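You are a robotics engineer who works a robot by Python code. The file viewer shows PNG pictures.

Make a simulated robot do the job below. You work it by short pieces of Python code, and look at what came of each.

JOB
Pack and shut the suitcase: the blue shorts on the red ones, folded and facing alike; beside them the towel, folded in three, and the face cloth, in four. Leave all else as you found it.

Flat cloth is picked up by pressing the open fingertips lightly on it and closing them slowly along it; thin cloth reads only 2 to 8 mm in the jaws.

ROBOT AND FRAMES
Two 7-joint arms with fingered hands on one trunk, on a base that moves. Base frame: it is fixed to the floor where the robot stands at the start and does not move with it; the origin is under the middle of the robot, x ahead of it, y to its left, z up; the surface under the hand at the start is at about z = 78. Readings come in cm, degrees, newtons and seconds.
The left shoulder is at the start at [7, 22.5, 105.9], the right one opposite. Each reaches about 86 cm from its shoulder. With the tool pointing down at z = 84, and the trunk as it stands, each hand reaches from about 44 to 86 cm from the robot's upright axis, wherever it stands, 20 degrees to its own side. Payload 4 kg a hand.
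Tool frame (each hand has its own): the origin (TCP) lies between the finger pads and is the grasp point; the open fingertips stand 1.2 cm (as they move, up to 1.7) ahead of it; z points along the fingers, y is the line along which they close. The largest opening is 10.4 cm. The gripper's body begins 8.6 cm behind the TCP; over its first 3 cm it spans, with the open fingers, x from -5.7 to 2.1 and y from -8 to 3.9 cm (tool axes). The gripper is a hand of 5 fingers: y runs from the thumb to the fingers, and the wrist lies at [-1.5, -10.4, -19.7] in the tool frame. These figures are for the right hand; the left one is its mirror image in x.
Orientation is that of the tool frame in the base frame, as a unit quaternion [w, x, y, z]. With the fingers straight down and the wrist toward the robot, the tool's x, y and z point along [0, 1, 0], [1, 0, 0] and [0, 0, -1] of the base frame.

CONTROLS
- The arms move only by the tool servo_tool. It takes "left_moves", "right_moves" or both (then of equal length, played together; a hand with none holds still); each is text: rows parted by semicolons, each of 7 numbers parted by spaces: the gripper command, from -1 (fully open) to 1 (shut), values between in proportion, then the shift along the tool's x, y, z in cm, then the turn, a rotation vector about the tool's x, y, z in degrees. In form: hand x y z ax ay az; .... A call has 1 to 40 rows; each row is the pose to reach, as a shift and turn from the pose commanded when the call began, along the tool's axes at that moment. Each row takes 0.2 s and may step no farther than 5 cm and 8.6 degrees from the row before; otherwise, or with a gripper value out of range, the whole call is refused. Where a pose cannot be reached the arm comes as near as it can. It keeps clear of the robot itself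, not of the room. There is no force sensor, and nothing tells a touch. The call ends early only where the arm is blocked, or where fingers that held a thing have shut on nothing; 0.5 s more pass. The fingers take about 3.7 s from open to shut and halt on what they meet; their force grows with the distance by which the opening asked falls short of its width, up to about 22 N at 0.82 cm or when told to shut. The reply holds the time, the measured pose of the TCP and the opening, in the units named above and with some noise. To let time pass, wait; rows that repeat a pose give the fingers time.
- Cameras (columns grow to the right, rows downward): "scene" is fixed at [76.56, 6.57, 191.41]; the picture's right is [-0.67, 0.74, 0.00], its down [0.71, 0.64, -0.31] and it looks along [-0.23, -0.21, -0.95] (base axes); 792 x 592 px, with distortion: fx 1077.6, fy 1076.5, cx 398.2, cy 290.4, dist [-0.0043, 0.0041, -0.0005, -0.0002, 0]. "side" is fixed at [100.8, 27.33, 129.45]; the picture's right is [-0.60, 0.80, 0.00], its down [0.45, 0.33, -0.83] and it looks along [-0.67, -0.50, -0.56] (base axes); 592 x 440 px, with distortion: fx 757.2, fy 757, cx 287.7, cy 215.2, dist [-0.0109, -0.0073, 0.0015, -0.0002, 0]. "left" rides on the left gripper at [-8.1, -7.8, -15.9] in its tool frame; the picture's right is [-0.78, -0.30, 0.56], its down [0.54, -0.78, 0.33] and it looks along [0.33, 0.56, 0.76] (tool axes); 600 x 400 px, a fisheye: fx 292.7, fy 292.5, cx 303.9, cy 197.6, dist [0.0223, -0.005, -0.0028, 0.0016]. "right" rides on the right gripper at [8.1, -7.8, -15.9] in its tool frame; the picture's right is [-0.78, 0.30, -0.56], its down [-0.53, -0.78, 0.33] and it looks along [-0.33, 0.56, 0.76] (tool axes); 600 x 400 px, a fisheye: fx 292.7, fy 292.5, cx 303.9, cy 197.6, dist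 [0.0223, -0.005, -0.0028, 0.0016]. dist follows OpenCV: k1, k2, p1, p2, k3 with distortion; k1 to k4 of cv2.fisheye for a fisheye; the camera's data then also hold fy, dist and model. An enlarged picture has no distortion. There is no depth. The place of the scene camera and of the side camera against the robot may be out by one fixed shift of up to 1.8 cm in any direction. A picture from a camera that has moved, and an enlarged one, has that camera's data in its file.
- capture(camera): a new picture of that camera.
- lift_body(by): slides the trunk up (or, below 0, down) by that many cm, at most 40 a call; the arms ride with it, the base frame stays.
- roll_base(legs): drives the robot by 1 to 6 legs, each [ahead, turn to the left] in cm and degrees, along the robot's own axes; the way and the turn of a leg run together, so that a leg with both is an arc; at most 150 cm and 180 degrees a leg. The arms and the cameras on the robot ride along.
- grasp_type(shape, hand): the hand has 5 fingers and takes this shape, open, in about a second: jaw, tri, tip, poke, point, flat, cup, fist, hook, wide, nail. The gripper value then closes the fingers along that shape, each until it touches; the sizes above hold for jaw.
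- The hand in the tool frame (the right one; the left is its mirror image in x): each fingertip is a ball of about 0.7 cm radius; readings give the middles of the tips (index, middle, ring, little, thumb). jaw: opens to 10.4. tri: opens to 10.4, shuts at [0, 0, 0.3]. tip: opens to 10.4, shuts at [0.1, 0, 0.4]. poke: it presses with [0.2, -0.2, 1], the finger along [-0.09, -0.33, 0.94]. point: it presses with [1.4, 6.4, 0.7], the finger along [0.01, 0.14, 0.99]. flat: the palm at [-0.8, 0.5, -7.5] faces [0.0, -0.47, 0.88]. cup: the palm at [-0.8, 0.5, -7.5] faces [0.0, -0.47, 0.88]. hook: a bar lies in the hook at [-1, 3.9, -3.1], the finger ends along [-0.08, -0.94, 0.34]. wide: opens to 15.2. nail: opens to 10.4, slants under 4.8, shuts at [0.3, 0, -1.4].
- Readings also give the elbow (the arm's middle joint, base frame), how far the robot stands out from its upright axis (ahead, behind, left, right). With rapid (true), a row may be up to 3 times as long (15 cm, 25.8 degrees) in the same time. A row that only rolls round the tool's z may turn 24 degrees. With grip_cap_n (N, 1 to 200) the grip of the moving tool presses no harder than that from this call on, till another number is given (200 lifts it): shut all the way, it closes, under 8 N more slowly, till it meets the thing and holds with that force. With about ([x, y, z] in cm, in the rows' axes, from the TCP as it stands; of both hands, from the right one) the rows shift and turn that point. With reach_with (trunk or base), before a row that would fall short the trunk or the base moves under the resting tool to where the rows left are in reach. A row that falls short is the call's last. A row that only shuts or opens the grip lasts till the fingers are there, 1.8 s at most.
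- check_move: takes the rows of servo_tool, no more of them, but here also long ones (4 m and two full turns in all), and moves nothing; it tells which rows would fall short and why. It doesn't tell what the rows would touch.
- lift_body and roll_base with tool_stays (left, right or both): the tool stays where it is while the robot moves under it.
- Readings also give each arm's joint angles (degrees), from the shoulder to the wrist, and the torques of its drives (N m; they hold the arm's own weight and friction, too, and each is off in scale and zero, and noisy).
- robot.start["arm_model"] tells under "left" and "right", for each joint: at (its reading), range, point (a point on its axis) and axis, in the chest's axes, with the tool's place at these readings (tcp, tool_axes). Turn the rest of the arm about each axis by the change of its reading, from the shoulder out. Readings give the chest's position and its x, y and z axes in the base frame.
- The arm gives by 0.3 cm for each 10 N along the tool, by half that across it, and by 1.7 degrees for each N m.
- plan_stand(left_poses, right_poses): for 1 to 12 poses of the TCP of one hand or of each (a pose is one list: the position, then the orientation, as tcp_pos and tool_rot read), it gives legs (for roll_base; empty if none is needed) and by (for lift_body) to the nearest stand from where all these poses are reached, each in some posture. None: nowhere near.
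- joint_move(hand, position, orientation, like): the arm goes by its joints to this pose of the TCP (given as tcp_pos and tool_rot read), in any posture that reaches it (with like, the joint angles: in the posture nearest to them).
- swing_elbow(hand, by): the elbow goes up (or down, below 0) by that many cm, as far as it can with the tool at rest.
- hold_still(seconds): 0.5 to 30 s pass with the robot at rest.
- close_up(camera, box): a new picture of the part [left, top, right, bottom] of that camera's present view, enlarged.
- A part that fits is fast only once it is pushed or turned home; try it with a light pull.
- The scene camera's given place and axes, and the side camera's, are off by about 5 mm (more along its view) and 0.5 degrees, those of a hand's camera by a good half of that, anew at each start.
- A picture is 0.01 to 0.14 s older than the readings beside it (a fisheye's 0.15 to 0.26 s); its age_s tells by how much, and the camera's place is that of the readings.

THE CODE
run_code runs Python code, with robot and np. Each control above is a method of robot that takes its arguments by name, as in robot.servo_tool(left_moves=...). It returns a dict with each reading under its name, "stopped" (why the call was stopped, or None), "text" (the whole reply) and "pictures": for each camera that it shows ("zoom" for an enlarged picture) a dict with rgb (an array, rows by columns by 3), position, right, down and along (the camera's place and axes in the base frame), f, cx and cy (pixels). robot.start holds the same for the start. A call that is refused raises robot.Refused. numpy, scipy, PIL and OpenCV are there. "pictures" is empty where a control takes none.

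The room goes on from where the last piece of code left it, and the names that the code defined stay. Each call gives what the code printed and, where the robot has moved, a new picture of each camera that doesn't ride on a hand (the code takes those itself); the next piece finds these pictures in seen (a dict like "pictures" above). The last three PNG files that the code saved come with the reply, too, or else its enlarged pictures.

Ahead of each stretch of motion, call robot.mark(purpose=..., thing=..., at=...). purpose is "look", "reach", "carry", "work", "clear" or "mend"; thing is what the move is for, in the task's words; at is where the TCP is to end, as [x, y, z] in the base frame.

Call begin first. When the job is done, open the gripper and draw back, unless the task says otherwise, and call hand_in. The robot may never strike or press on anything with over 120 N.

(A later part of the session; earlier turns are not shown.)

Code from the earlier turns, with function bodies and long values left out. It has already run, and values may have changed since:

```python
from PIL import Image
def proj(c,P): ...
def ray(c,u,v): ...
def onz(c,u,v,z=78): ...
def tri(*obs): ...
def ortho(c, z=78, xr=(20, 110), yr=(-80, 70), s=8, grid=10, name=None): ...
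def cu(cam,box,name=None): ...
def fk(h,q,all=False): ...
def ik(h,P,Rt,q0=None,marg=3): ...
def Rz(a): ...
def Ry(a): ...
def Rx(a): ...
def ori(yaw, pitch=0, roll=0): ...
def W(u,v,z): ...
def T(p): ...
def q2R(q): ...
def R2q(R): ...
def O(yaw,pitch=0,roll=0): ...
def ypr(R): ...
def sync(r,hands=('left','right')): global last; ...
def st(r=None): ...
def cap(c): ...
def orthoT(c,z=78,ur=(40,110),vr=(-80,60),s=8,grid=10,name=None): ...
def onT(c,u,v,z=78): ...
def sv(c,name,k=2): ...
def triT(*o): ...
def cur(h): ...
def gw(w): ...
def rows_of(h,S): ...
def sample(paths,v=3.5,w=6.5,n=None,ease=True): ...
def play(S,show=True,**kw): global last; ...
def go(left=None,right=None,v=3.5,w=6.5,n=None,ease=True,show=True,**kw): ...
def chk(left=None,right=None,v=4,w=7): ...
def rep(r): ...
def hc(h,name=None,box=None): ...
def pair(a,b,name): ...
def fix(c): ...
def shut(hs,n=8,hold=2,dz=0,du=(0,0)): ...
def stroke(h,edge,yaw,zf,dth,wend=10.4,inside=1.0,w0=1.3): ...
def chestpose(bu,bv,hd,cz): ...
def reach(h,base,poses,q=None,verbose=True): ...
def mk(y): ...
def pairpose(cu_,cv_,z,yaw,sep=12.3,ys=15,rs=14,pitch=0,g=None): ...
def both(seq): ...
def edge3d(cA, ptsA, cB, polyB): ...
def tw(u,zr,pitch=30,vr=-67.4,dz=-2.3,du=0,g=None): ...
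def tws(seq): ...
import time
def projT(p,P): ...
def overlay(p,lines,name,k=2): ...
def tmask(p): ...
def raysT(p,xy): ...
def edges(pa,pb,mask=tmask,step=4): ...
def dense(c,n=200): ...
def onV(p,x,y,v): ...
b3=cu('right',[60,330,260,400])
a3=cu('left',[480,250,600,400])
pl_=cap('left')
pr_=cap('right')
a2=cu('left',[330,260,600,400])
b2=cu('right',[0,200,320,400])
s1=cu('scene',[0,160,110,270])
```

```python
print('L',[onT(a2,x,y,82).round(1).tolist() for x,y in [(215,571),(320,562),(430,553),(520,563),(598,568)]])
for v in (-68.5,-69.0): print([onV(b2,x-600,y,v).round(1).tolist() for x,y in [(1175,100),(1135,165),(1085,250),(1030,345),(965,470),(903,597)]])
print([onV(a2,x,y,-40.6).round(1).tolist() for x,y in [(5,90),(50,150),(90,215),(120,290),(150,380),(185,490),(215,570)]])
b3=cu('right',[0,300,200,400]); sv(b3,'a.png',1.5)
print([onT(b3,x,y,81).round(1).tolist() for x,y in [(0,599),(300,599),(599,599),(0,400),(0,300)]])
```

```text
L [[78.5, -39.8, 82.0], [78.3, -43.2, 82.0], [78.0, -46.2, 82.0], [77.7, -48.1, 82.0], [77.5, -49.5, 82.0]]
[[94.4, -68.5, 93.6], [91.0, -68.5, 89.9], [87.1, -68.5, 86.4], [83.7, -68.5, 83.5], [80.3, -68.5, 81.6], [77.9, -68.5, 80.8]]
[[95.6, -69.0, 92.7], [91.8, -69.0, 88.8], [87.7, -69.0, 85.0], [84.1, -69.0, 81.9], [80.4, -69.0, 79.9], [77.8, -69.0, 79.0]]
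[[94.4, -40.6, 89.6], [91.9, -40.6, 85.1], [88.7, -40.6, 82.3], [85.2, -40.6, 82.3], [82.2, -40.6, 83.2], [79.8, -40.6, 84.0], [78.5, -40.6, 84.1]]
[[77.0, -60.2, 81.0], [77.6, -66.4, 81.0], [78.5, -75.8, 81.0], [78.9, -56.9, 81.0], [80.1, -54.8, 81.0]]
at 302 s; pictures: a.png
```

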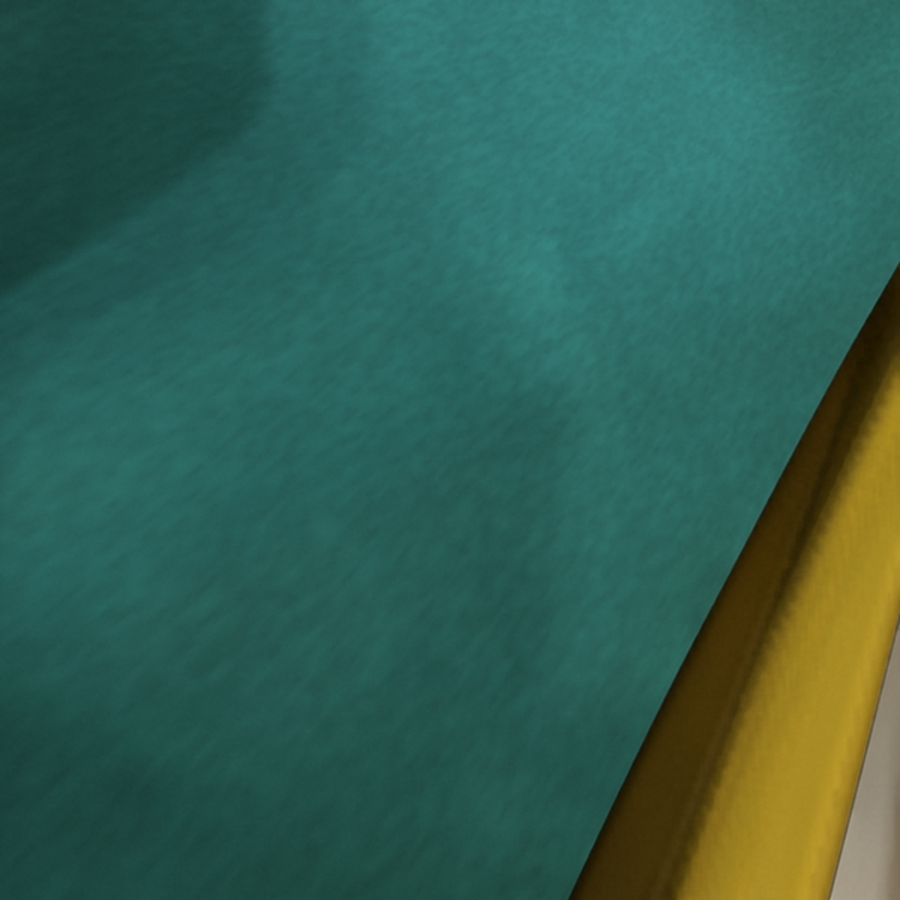

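```python
PL=[(94.2,-42.4,92.4,-10,30),(92.0,-42.2,90.6,-10,33),(87.5,-42.0,88.6,-10,37),(83.6,-42.0,87.0,-10,40)]
PR=[(92.8,-67.0,92.6,10,30),(90.2,-67.0,90.8,10,33),(85.6,-67.0,88.6,10,37),(81.6,-67.0,87.0,10,40)]
c=chk(PL,PR)
if 'every row' in c['text']:
    robot.mark(purpose='work',thing='towel',at=W(81.6,-67.0,87.0).round(1).tolist())
    r=go(PL,PR,v=1.4)
    time.sleep(0.5)
    pl_=cap('left'); pr_=cap('right')
    sv(pl_,'a.png'); sv(pr_,'b.png')
```

```text
5 rows: every row is in reach
left fingertips at the last pose, as now bent (base frame): [[77.3, -55.2, 87.5], [76.7, -53.0, 87.0], [77.3, -51.4, 87.1], [77.3, -49.8, 88.2], [76.3, -54.4, 87.1]]
right fingertips at the last pose, as now bent (base frame): [[71.5, -77.9, 87.2], [71.0, -79.5, 87.1], [70.7, -81.2, 87.0], [70.1, -82.9, 88.1], [70.3, -78.3, 86.5]]
t 304.9 stopped None | base [ 26.9 -20.2] hd -14.6 chest z 131.74
  left [ 83.54 -41.85  86.97] [-10.   40.    0.2] w 0.06 err [-0.06  0.15 -0.03] q [44.6, -1.9, -94.5, 61.0, -33.0, -73.9, 109.2] elb [ 61.  -9. 108.]
  right [ 81.49 -67.03  86.93] [10.3 39.9  0. ] w 0.04 err [-0.11 -0.03 -0.07] q [16.1, 27.8, -8.6, 61.4, 116.1, -30.1, -93.5] elb [ 34. -61. 104.]
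at 305 s; pictures: scene, side, a.png, b.png
```

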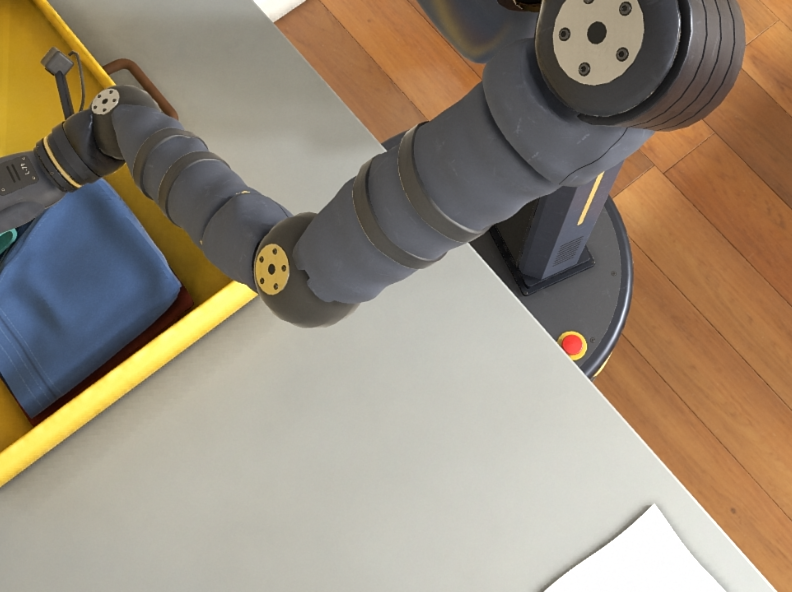

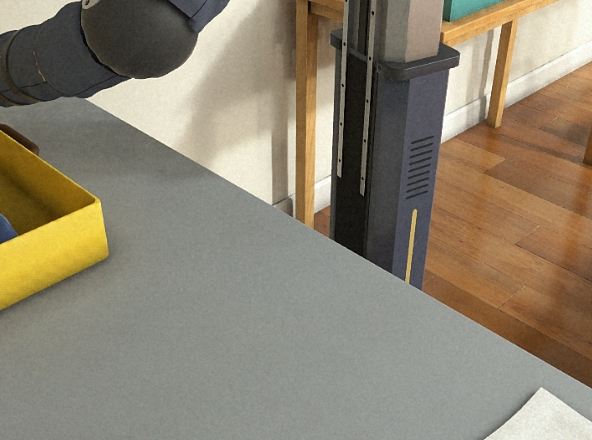

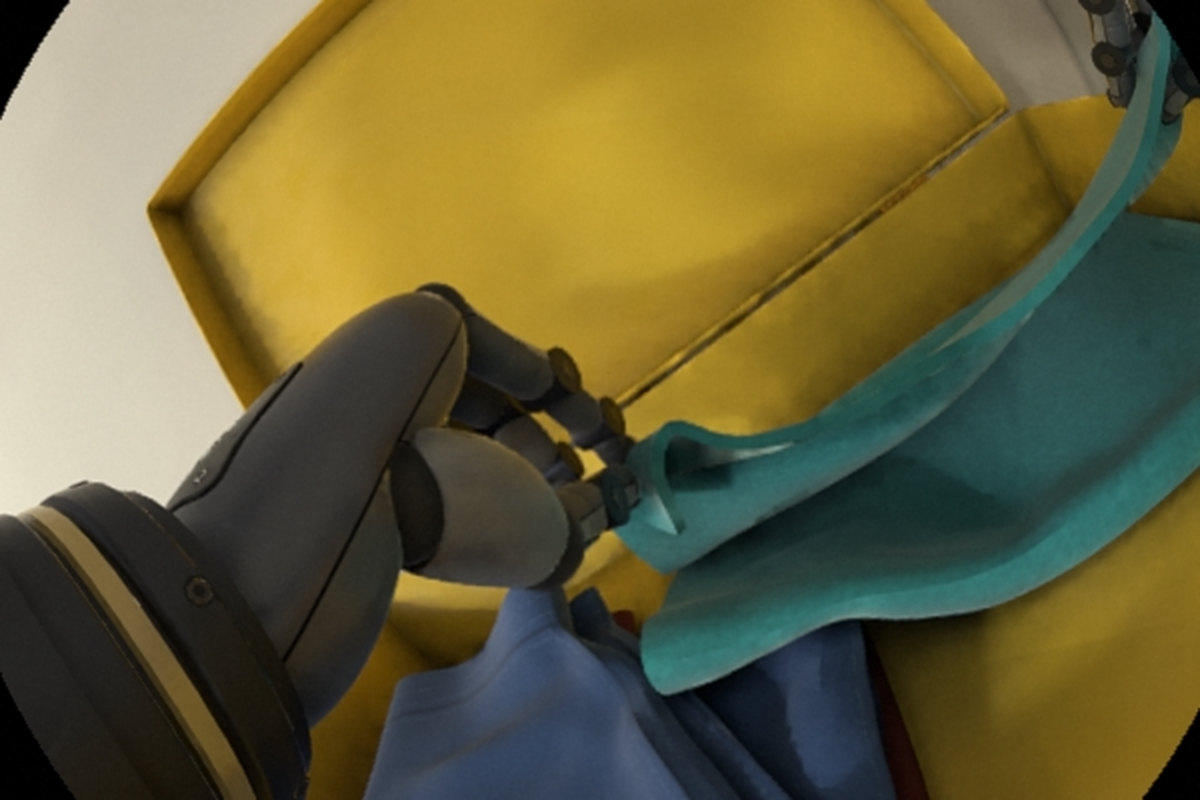

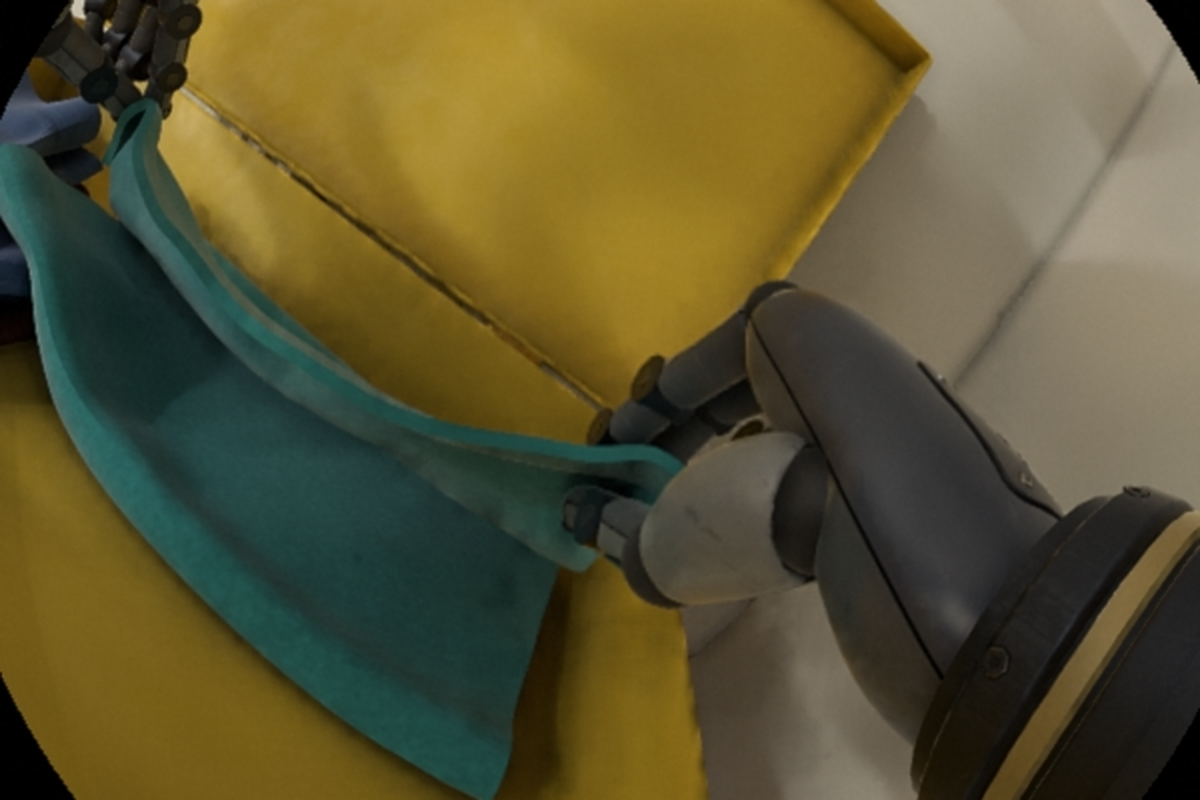

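```python
print('near fold R',[onT(pr_,x/2,y/2,79.6).round(1).tolist() for x,y in [(50,385),(95,475),(170,565),(270,660),(380,735),(480,797)]])
print('near fold L',[onT(pl_,x/2,y/2,79.6).round(1).tolist() for x,y in [(870,620),(990,605),(1100,550),(1195,470)]])
print('left end',triT((pl_,332,346),(pr_,5,73)))
print('knee left',triT((pl_,334,286),(pr_,57,104)))
print('knee right',triT((pl_,589,68),(pr_,292,285)))
print('far silhouette R',[onT(pr_,x/2,y/2,81.5).round(1).tolist() for x,y in [(210,240),(270,300),(330,350),(375,388)]])
print('far silhouette L',[onT(pl_,x/2,y/2,81.5).round(1).tolist() for x,y in [(815,418),(880,370),(950,320),(1010,280)]])
print('right edge 2nd',[onT(pr_,x/2,y/2,79.5).round(1).tolist() for x,y in [(556,570),(535,650),(512,740)]], [onT(pl_,x/2,y/2,79.5).round(1).tolist() for x,y in [(1130,212),(1195,220)]])
a2=cu('left',[290,150,520,350]); b2=cu('right',[30,60,330,300]); sv(a2,'a.png'); sv(b2,'b.png')
```

```text
near fold R [[77.3, -49.1, 79.6], [76.0, -53.2, 79.6], [75.4, -57.1, 79.6], [75.0, -61.1, 79.6], [74.8, -64.9, 79.6], [74.5, -68.3, 79.6]]
near fold L [[80.3, -46.5, 79.6], [77.8, -49.7, 79.6], [76.6, -53.2, 79.6], [76.1, -57.1, 79.6]]
left end (array([ 78.22, -41.03,  84.27]), array([0.52, 0.52]))
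knee left (array([ 87.26, -40.35,  81.22]), array([0.2, 0.2]))
knee right (array([ 82.4 , -68.44,  84.36]), array([0.36, 0.36]))
far silhouette R [[90.9, -44.7, 81.5], [90.0, -50.2, 81.5], [89.8, -54.4, 81.5], [89.6, -57.4, 81.5]]
far silhouette L [[90.9, -49.5, 81.5], [90.8, -53.3, 81.5], [90.2, -57.5, 81.5], [89.4, -61.0, 81.5]]
right edge 2nd [[88.8, -69.7, 79.5], [82.4, -69.4, 79.5], [77.4, -69.1, 79.5]] [[89.5, -70.6, 79.5], [84.8, -70.4, 79.5]]
at 305 s; pictures: a.png, b.png
```

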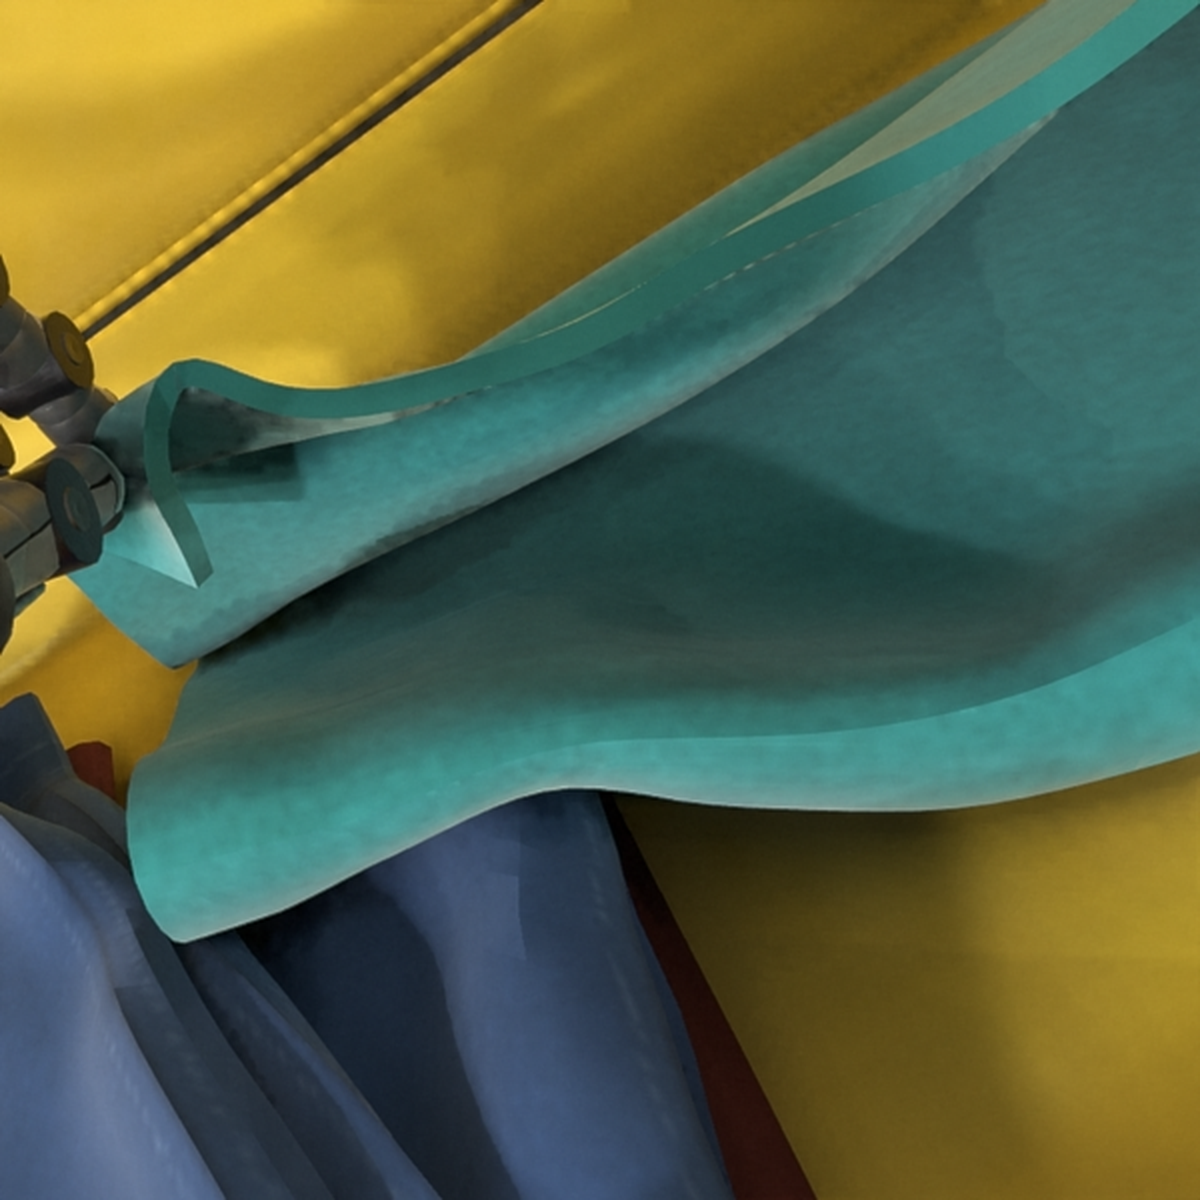

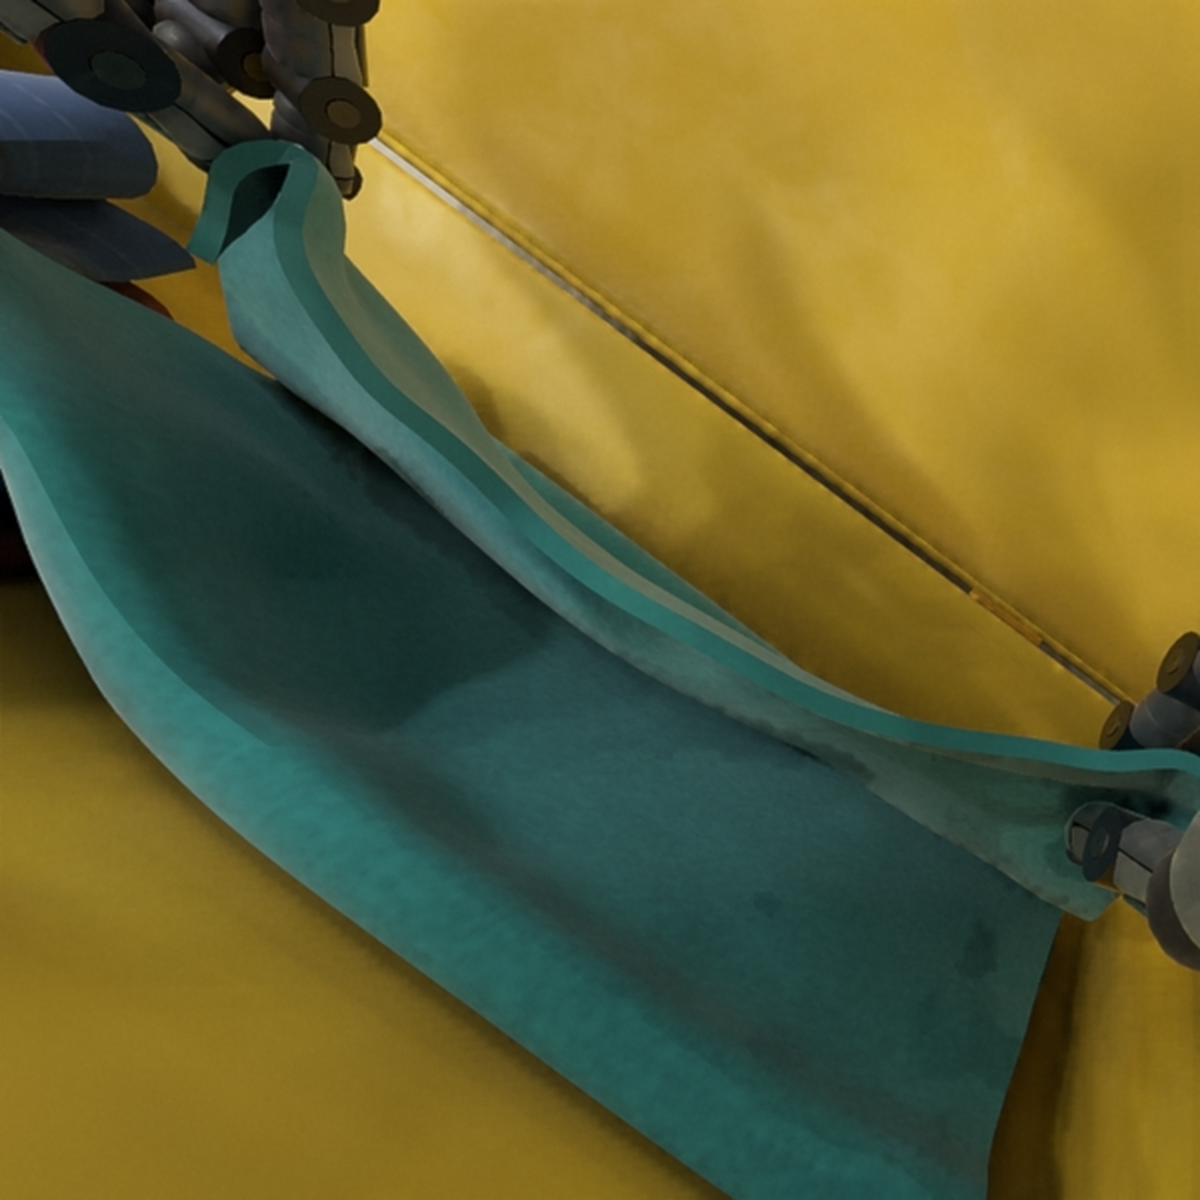

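```python
robot.mark(purpose='work',thing='towel',at=W(79.3,-67.0,86.3).round(1).tolist())
r=go([(81.0,-42.0,86.4)],[(79.3,-67.0,86.3)],v=0.9)
pl_=cap('left'); pr_=cap('right')
sv(pl_,'a.png'); sv(pr_,'b.png')
```

```text
t 306.8 stopped None | base [ 26.9 -20.2] hd -14.6 chest z 131.79
  left [ 81.03 -41.9   86.39] [-10.   40.    0.2] w 0.06 err [ 0.03  0.1  -0.01] q [40.5, -1.9, -92.0, 63.3, -37.4, -75.7, 107.3] elb [ 59.  -8. 107.]
  right [ 79.18 -66.99  86.24] [10.2 39.8  0. ] w 0.04 err [-0.12  0.01 -0.06] q [11.7, 28.3, -6.5, 64.7, 116.9, -30.5, -94.4] elb [ 32. -60. 104.]
at 307 s; pictures: scene, side, a.png, b.png
```

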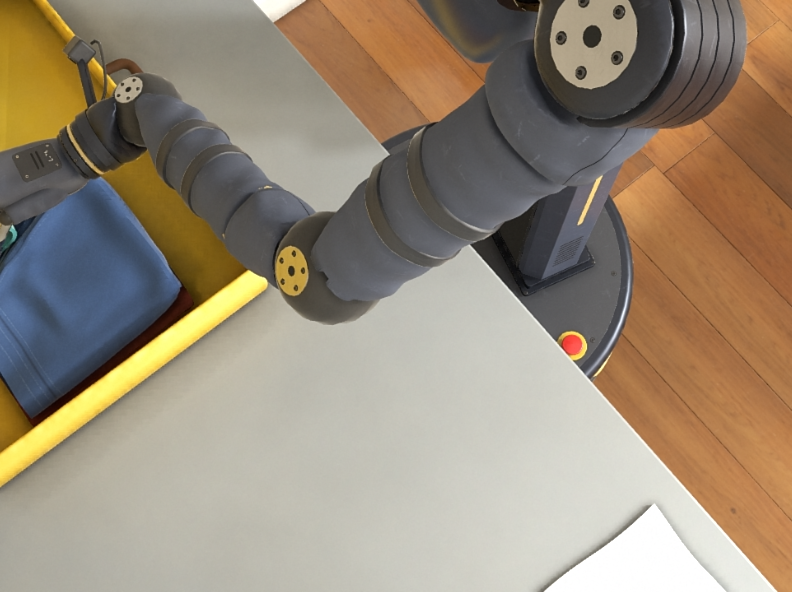

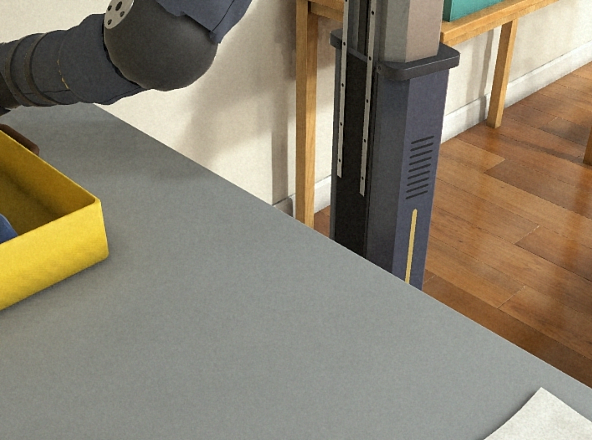

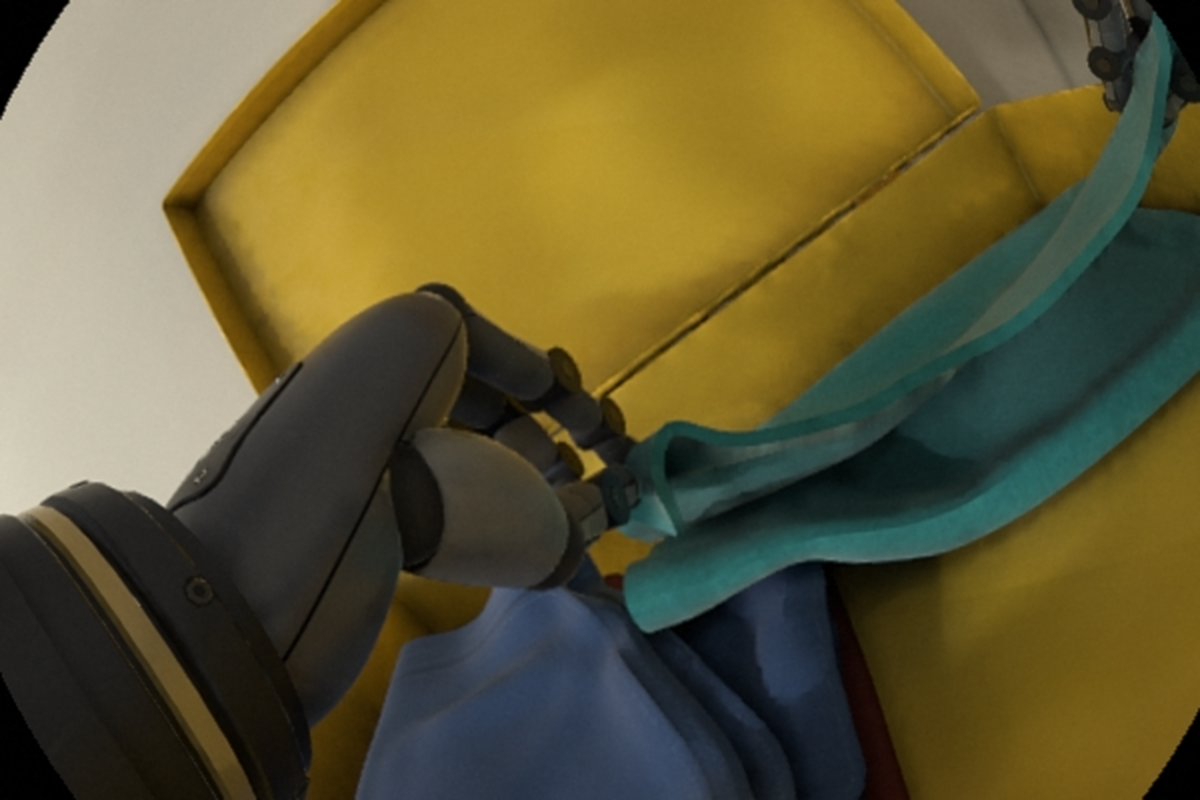

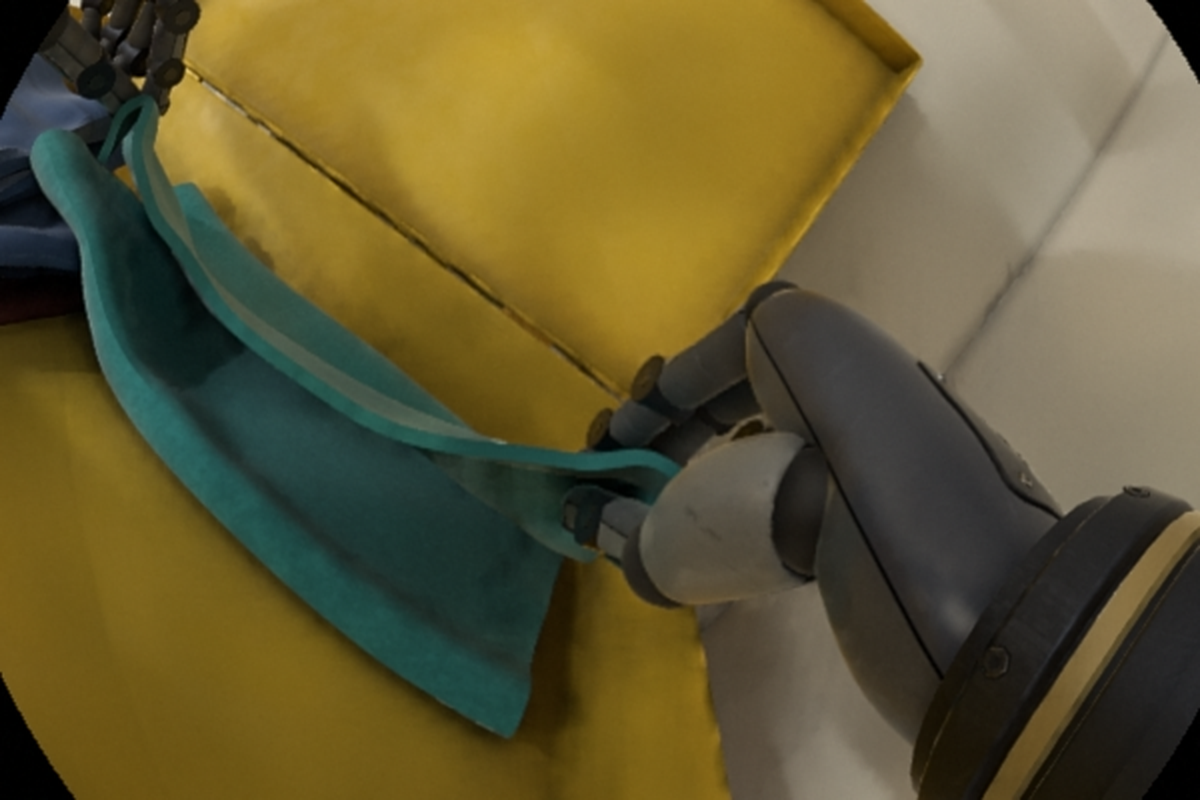

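```python
print('far silhouette R',[onT(pr_,x/2,y/2,81.2).round(1).tolist() for x,y in [(192,184),(250,250),(330,320),(400,372),(470,428)]])
print('far silhouette L',[onT(pl_,x/2,y/2,81.2).round(1).tolist() for x,y in [(770,425),(880,335),(980,255),(1085,180)]])
robot.mark(purpose='clear',thing='towel',at=W(72,-65,98).round(1).tolist())
PL=[(80.4,-42.0,86.5,-10,40,0,gw(0.6)),(80.2,-42.0,86.8,-10,40,0,gw(3.2)),(77.5,-42.0,89.2,-10,38,0,gw(4)),(75,-41.0,99,-10,20,0,gw(4))]
PR=[(78.5,-67.0,86.3,10,40,0,gw(0.6)),(78.3,-67.0,86.4,10,40,0,gw(3.2)),(75.2,-67.0,88.6,10,38,0,gw(4)),(74,-66,99,10,20,0,gw(4))]
r=go(PL,PR,v=2.2)
time.sleep(0.4)
pl_=cap('left'); pr_=cap('right')
sv(pl_,'a.png'); sv(pr_,'b.png')
```

```text
far silhouette R [[92.0, -39.2, 81.2], [90.0, -46.5, 81.2], [89.4, -53.0, 81.2], [89.6, -57.6, 81.2], [89.2, -62.2, 81.2]]
far silhouette L [[90.1, -47.6, 81.2], [90.6, -54.9, 81.2], [90.4, -62.1, 81.2], [88.8, -69.9, 81.2]]
t 311.7 stopped None | base [ 26.9 -20.2] hd -14.6 chest z 131.69
  left [ 74.93 -40.98  99.01] [-10.1  20.2   0.5] w 3.82 err [-0.07  0.02  0.01] q [45.0, 2.6, -77.1, 97.3, -12.1, -95.9, 78.4] elb [ 62.  -6. 109.]
  right [ 73.94 -65.92  98.95] [10.2 20.2  0.1] w 3.94 err [-0.06  0.08 -0.05] q [22.7, 65.9, -37.5, 100.7, 65.6, -25.2, 0.1] elb [ 27. -74. 119.]
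at 312 s; pictures: scene, side, a.png, b.png
```

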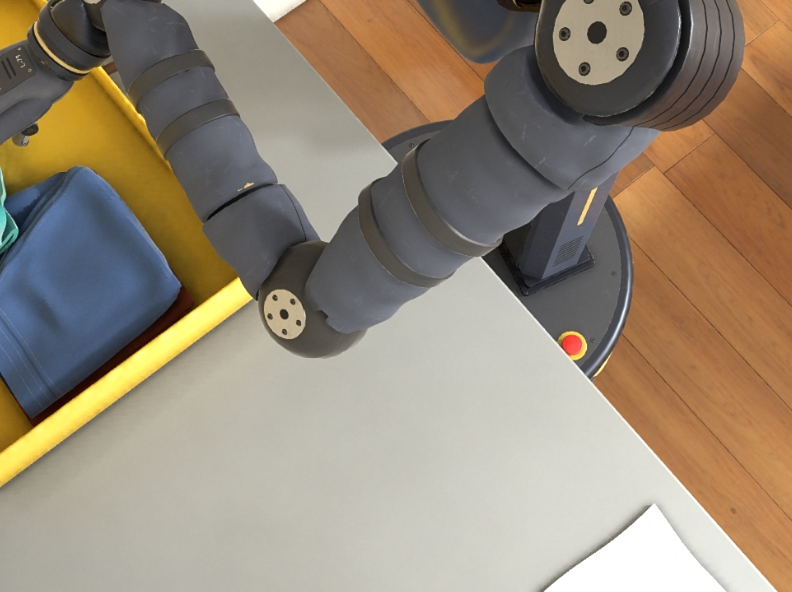

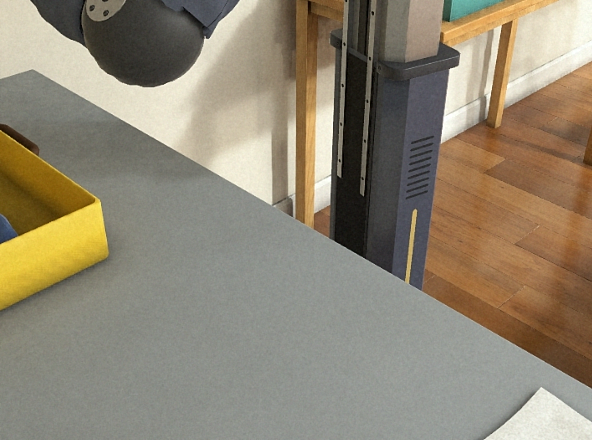

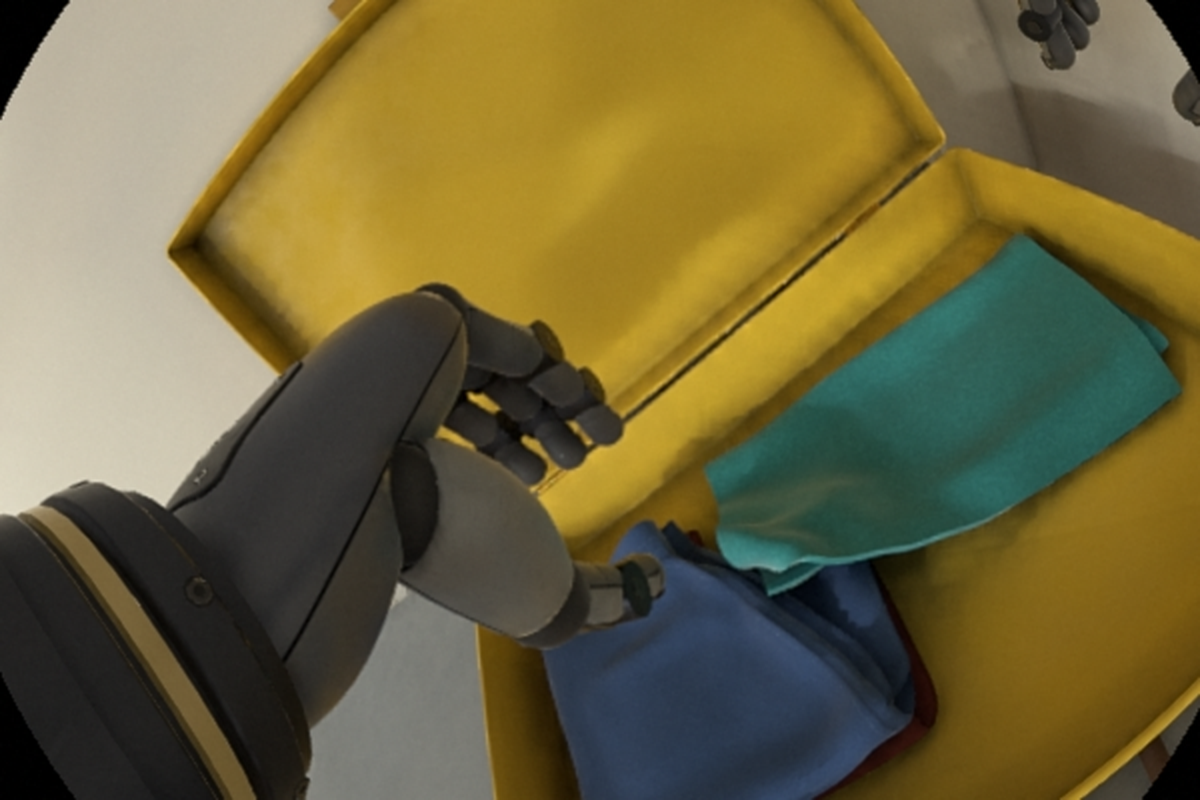

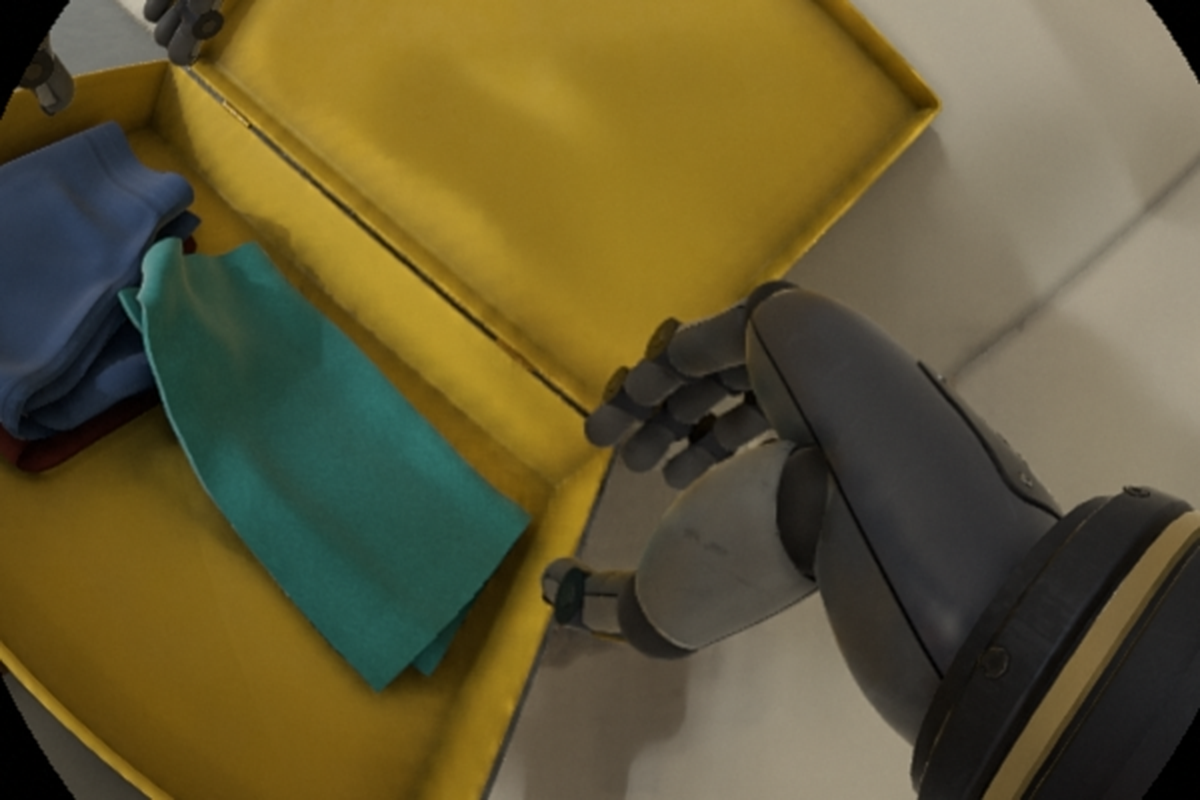

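```python
a2=cu('left',[330,200,450,320]); b2=cu('right',[40,90,160,210]); s1=cu('scene',[0,160,110,270])
pair(a2,b2,'a.png'); sv(s1,'b.png',1)
o1=orthoT(pl_,81,(60,100),(-75,-18),12,5); o2=orthoT(pr_,81,(60,100),(-75,-18),12,5)
print(type(o1))
Image.fromarray(np.vstack([np.array(o1),np.array(o2)])).save('c.png')
```

```text
<class 'numpy.ndarray'>
at 312 s; pictures: a.png, b.png, c.png
```

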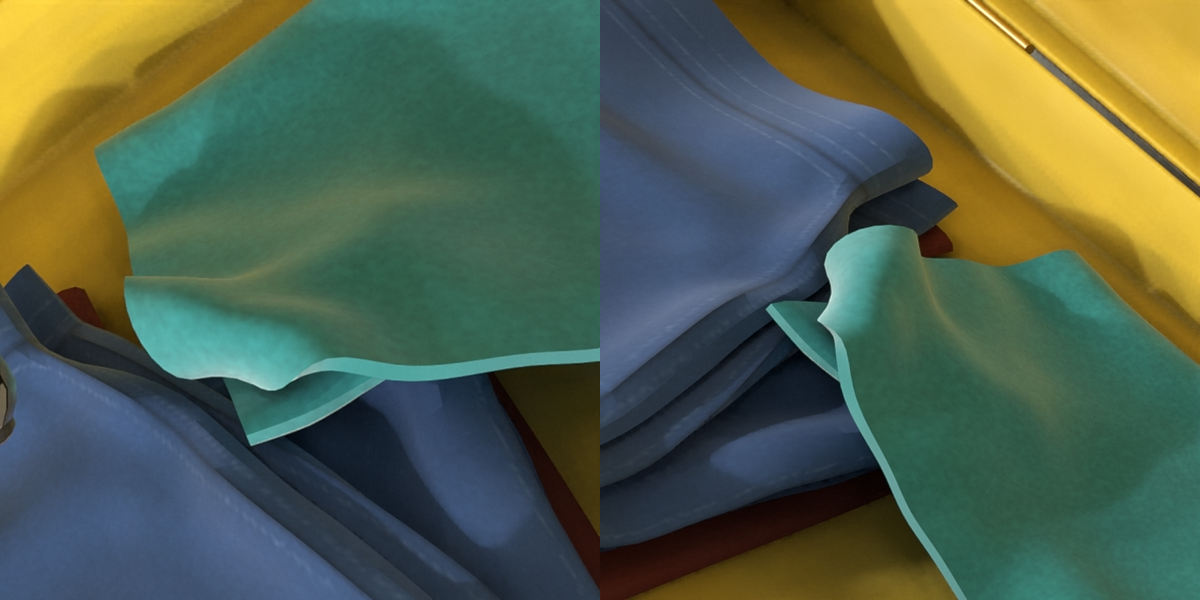

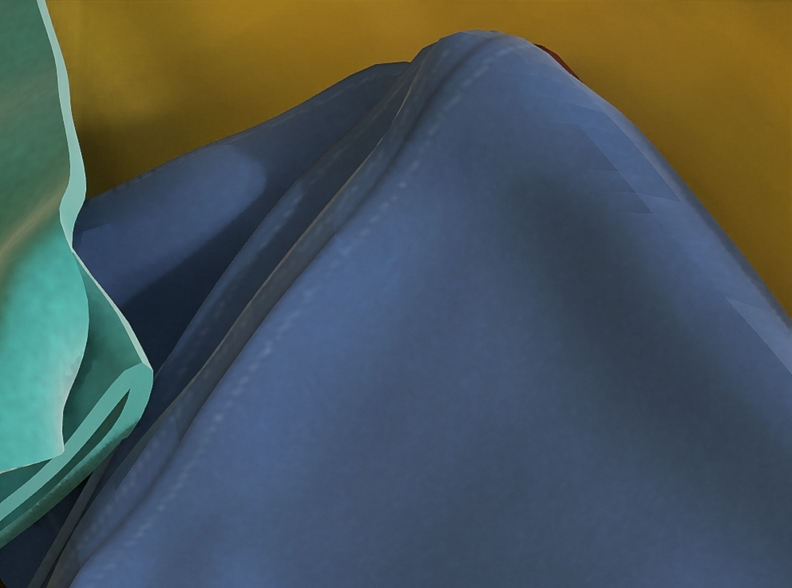

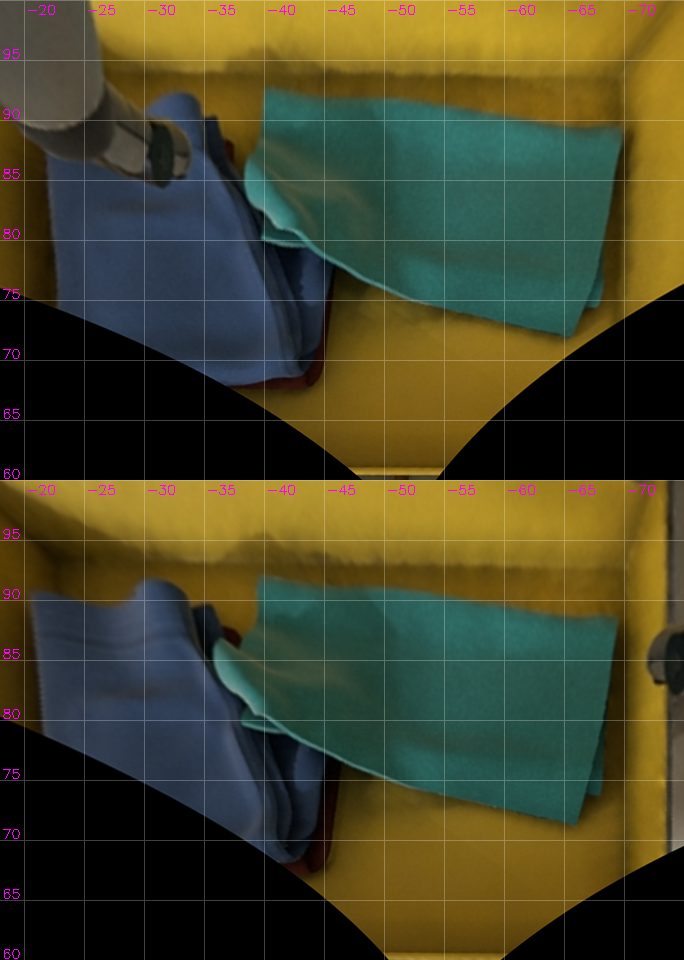

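```python
print('bump left edge',triT((a2,126,278),(b2,315,232)))
print('top edge crest',triT((a2,275,390),(b2,219,320)))
print('top edge 2',triT((a2,330,358),(b2,243,337)))
print('near fold left',triT((a2,251,445),(b2,167,308)))
print('far fold left',triT((a2,96,150),(b2,468,252)))
print('shorts corner',triT((a2,27,265),(b2,358,205)))
print('right corners',triT((pl_,591,195),(pr_,189,346)),triT((pl_,511,117),(pr_,265,260)),triT((pl_,584,172),(pr_,215,338)))
sc=seen['scene']; print('face cloth corner',onT(fix(sc),654,505,78.4))
```

```text
bump left edge (array([ 82.9 , -40.16,  85.61]), array([0.16, 0.16]))
top edge crest (array([ 78.17, -41.86,  84.78]), array([0.19, 0.19]))
top edge 2 (array([ 77.28, -43.53,  85.98]), array([0.14, 0.14]))
near fold left (array([ 77.72, -40.57,  84.28]), array([0.17, 0.17]))
far fold left (array([ 90.78, -40.5 ,  82.26]), array([0.27, 0.27]))
shorts corner (array([ 89.03, -36.43,  81.92]), array([0.19, 0.19]))
right corners (array([ 72.03, -66.28,  79.76]), array([0.27, 0.27])) (array([ 88.33, -69.44,  81.25]), array([0.26, 0.26])) (array([ 74.74, -68.52,  79.6 ]), array([0.25, 0.25]))
face cloth corner [44.54 24.43 78.4 ]
at 312 s; pictures: none, as the robot has not moved
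```

```python
PL=[(86.5,-46.0,95,-22,4,0,gw(2.2))]
PR=[(81.5,-64.3,95,22,2,0,gw(7.5))]
c=chk(PL+[(87,-47,80.3),(91,-47.7,80.3)],PR+[(81,-64,80.3),(87,-65,80.3)])
if 'every row' in c['text']:
    robot.mark(purpose='reach',thing='towel',at=W(81,-64,80.3).round(1).tolist())
    r=go(PL,PR,v=3)
    pl_=cap('left'); pr_=cap('right')
    sv(pl_,'a.png'); sv(pr_,'b.png')
    o1=orthoT(pl_,80,(65,100),(-75,-25),14,5); o2=orthoT(pr_,80,(65,100),(-75,-25),14,5)
    Image.fromarray(np.vstack([o1,o2])).save('c.png')
```

```text
12 rows: left hand would fall short: row 10, 11, 12 (row 10: the arm would meet the robot's body; short by 1.4 cm and 0.0 degrees; the last pose is in reach with the trunk moved by -10.0 cm; with reach_with the robot looks for a place from which the rows are in reach)
right hand would fall short: row 12 (row 12: the arm is stretched; short by 0.7 cm and 0.0 degrees; the last pose is in reach with the trunk moved by -15.0 cm; with reach_with the robot looks for a place from which the rows are in reach)
left fingertips at the last pose, as now bent (base frame): [[84.8, -62.6, 80.0], [85.7, -61.1, 80.0], [86.5, -59.7, 80.4], [87.4, -58.5, 81.7], [80.4, -59.2, 79.8]]
right fingertips at the last pose, as now bent (base frame): [[78.6, -76.2, 79.9], [79.0, -77.8, 79.9], [79.3, -79.4, 80.3], [79.9, -80.9, 81.5], [73.4, -78.0, 79.8]]
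at 312 s; pictures: scene, side
```

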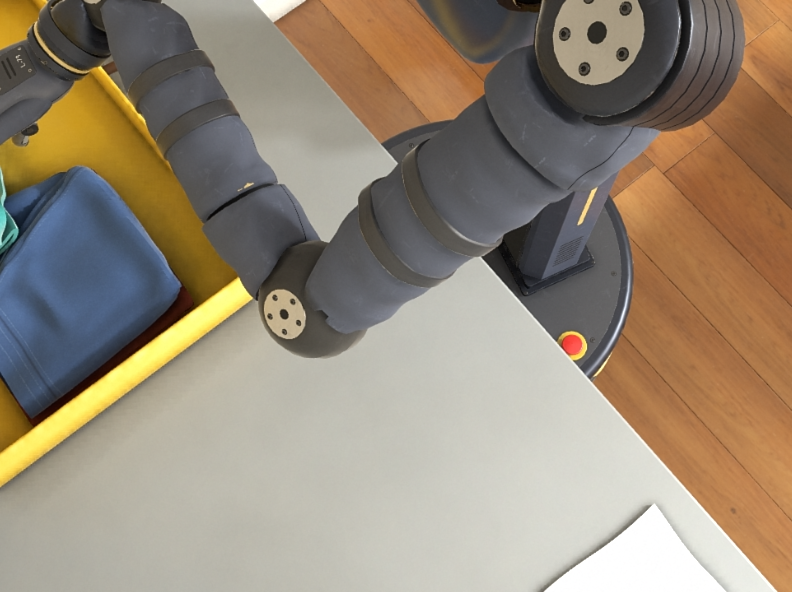

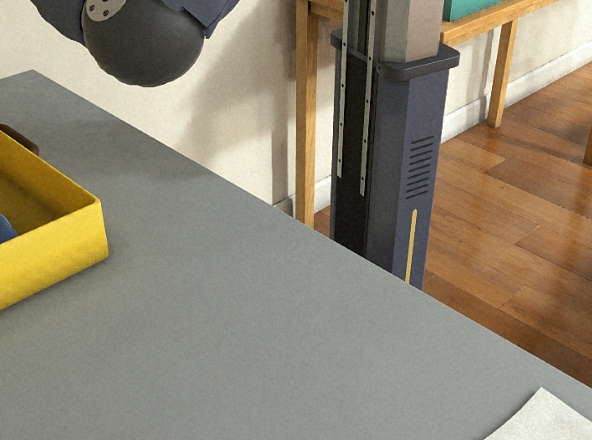

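```python
PL=[(86.5,-46.0,95,-22,4,0,gw(2.2))]
PR=[(81.5,-64.3,95,22,2,0,gw(7.5))]
c=chk(PL+[(87,-46.5,92.3),(91,-47.2,92.3)],PR+[(81,-64.3,92.3),(87,-65.1,92.3)],v=2)
base=(26.9,-20.2,-14.6,119.7)
reach('left',base,[(86.5,-46,83,-22,4,0),(91,-47.2,80.3,-22,4,0)]);reach('right',base,[(81.5,-64.3,83,22,2,0),(87,-65.1,80.3,22,2,0)])
```

```text
12 rows: every row is in reach
left fingertips at the last pose, as now bent (base frame): [[84.9, -62.2, 92.0], [85.7, -60.7, 92.1], [86.5, -59.3, 92.5], [87.5, -58.0, 93.7], [80.5, -58.8, 91.8]]
right fingertips at the last pose, as now bent (base frame): [[78.6, -76.3, 91.9], [79.0, -77.9, 91.9], [79.3, -79.5, 92.3], [80.0, -81.0, 93.5], [73.4, -78.1, 91.8]]
   [ 86.5 -46.   83.  -22.    4.    0. ] e 0.0 [ 55.  -5. -65.  61.  14. -67.  55.] elb [ 65. -11. 102.]
   [ 91.  -47.2  80.3 -22.    4.    0. ] e 0.0 [ 59. -12. -64.  38.  16. -53.  49.] elb [ 64. -16. 104.]
   [ 81.5 -64.3  83.   22.    2.    0. ] e 0.0 [ 46.  44. -47.  73.  74. -53. -24.] elb [ 41. -70. 104.]
   [ 87.  -65.1  80.3  22.    2.    0. ] e 0.0 [ 53.  32. -47.  50.  76. -52. -37.] elb [ 47. -66. 104.]
at 312 s; pictures: scene, side
```

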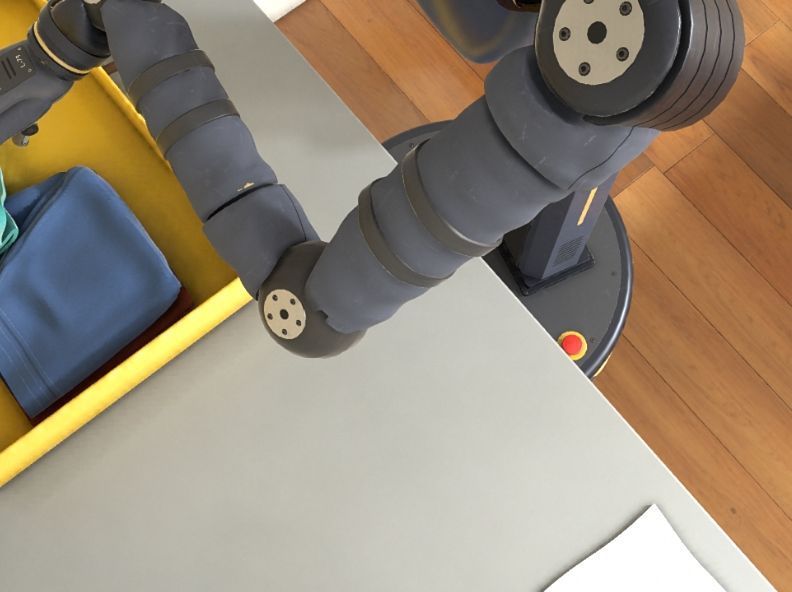

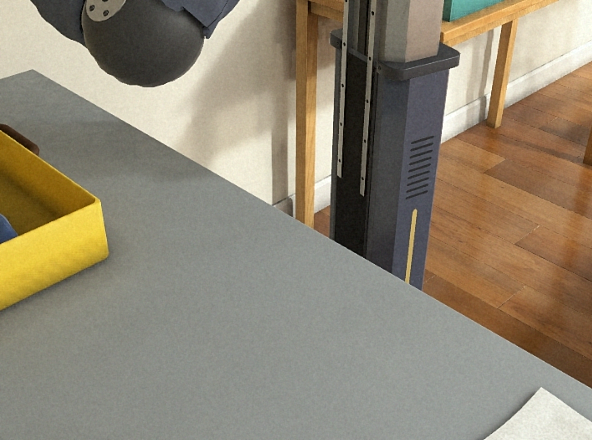

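```python
robot.mark(purpose='reach',thing='towel',at=W(81,-64.3,80.3).round(1).tolist())
PL=[(86.8,-46.4,98,-22,3,0,gw(2.2))]
PR=[(81.2,-64.3,98,22,1,0,gw(7.5))]
r=go(PL,PR,v=3)
pl_=cap('left'); pr_=cap('right')
sv(pl_,'a.png'); sv(pr_,'b.png')
o1=orthoT(pl_,80,(65,100),(-75,-25),14,5); o2=orthoT(pr_,80,(65,100),(-75,-25),14,5)
Image.fromarray(np.vstack([o1,o2])).save('c.png')
```

```text
t 313.8 stopped None | base [ 26.9 -20.2] hd -14.6 chest z 131.81
  left [ 86.75 -46.3   97.96] [-21.9   2.8   0.3] w 2.3 err [-0.05  0.1  -0.04] q [62.5, -4.0, -72.5, 60.5, 23.8, -68.6, 58.0] elb [ 67. -11. 117.]
  right [ 81.21 -64.22  97.87] [21.9  1.1  0. ] w 7.5 err [ 0.01  0.08 -0.13] q [48.9, 46.0, -47.7, 75.9, 74.1, -56.2, -21.2] elb [ 41. -70. 117.]
at 314 s; pictures: scene, side, a.png, b.png, c.png
```

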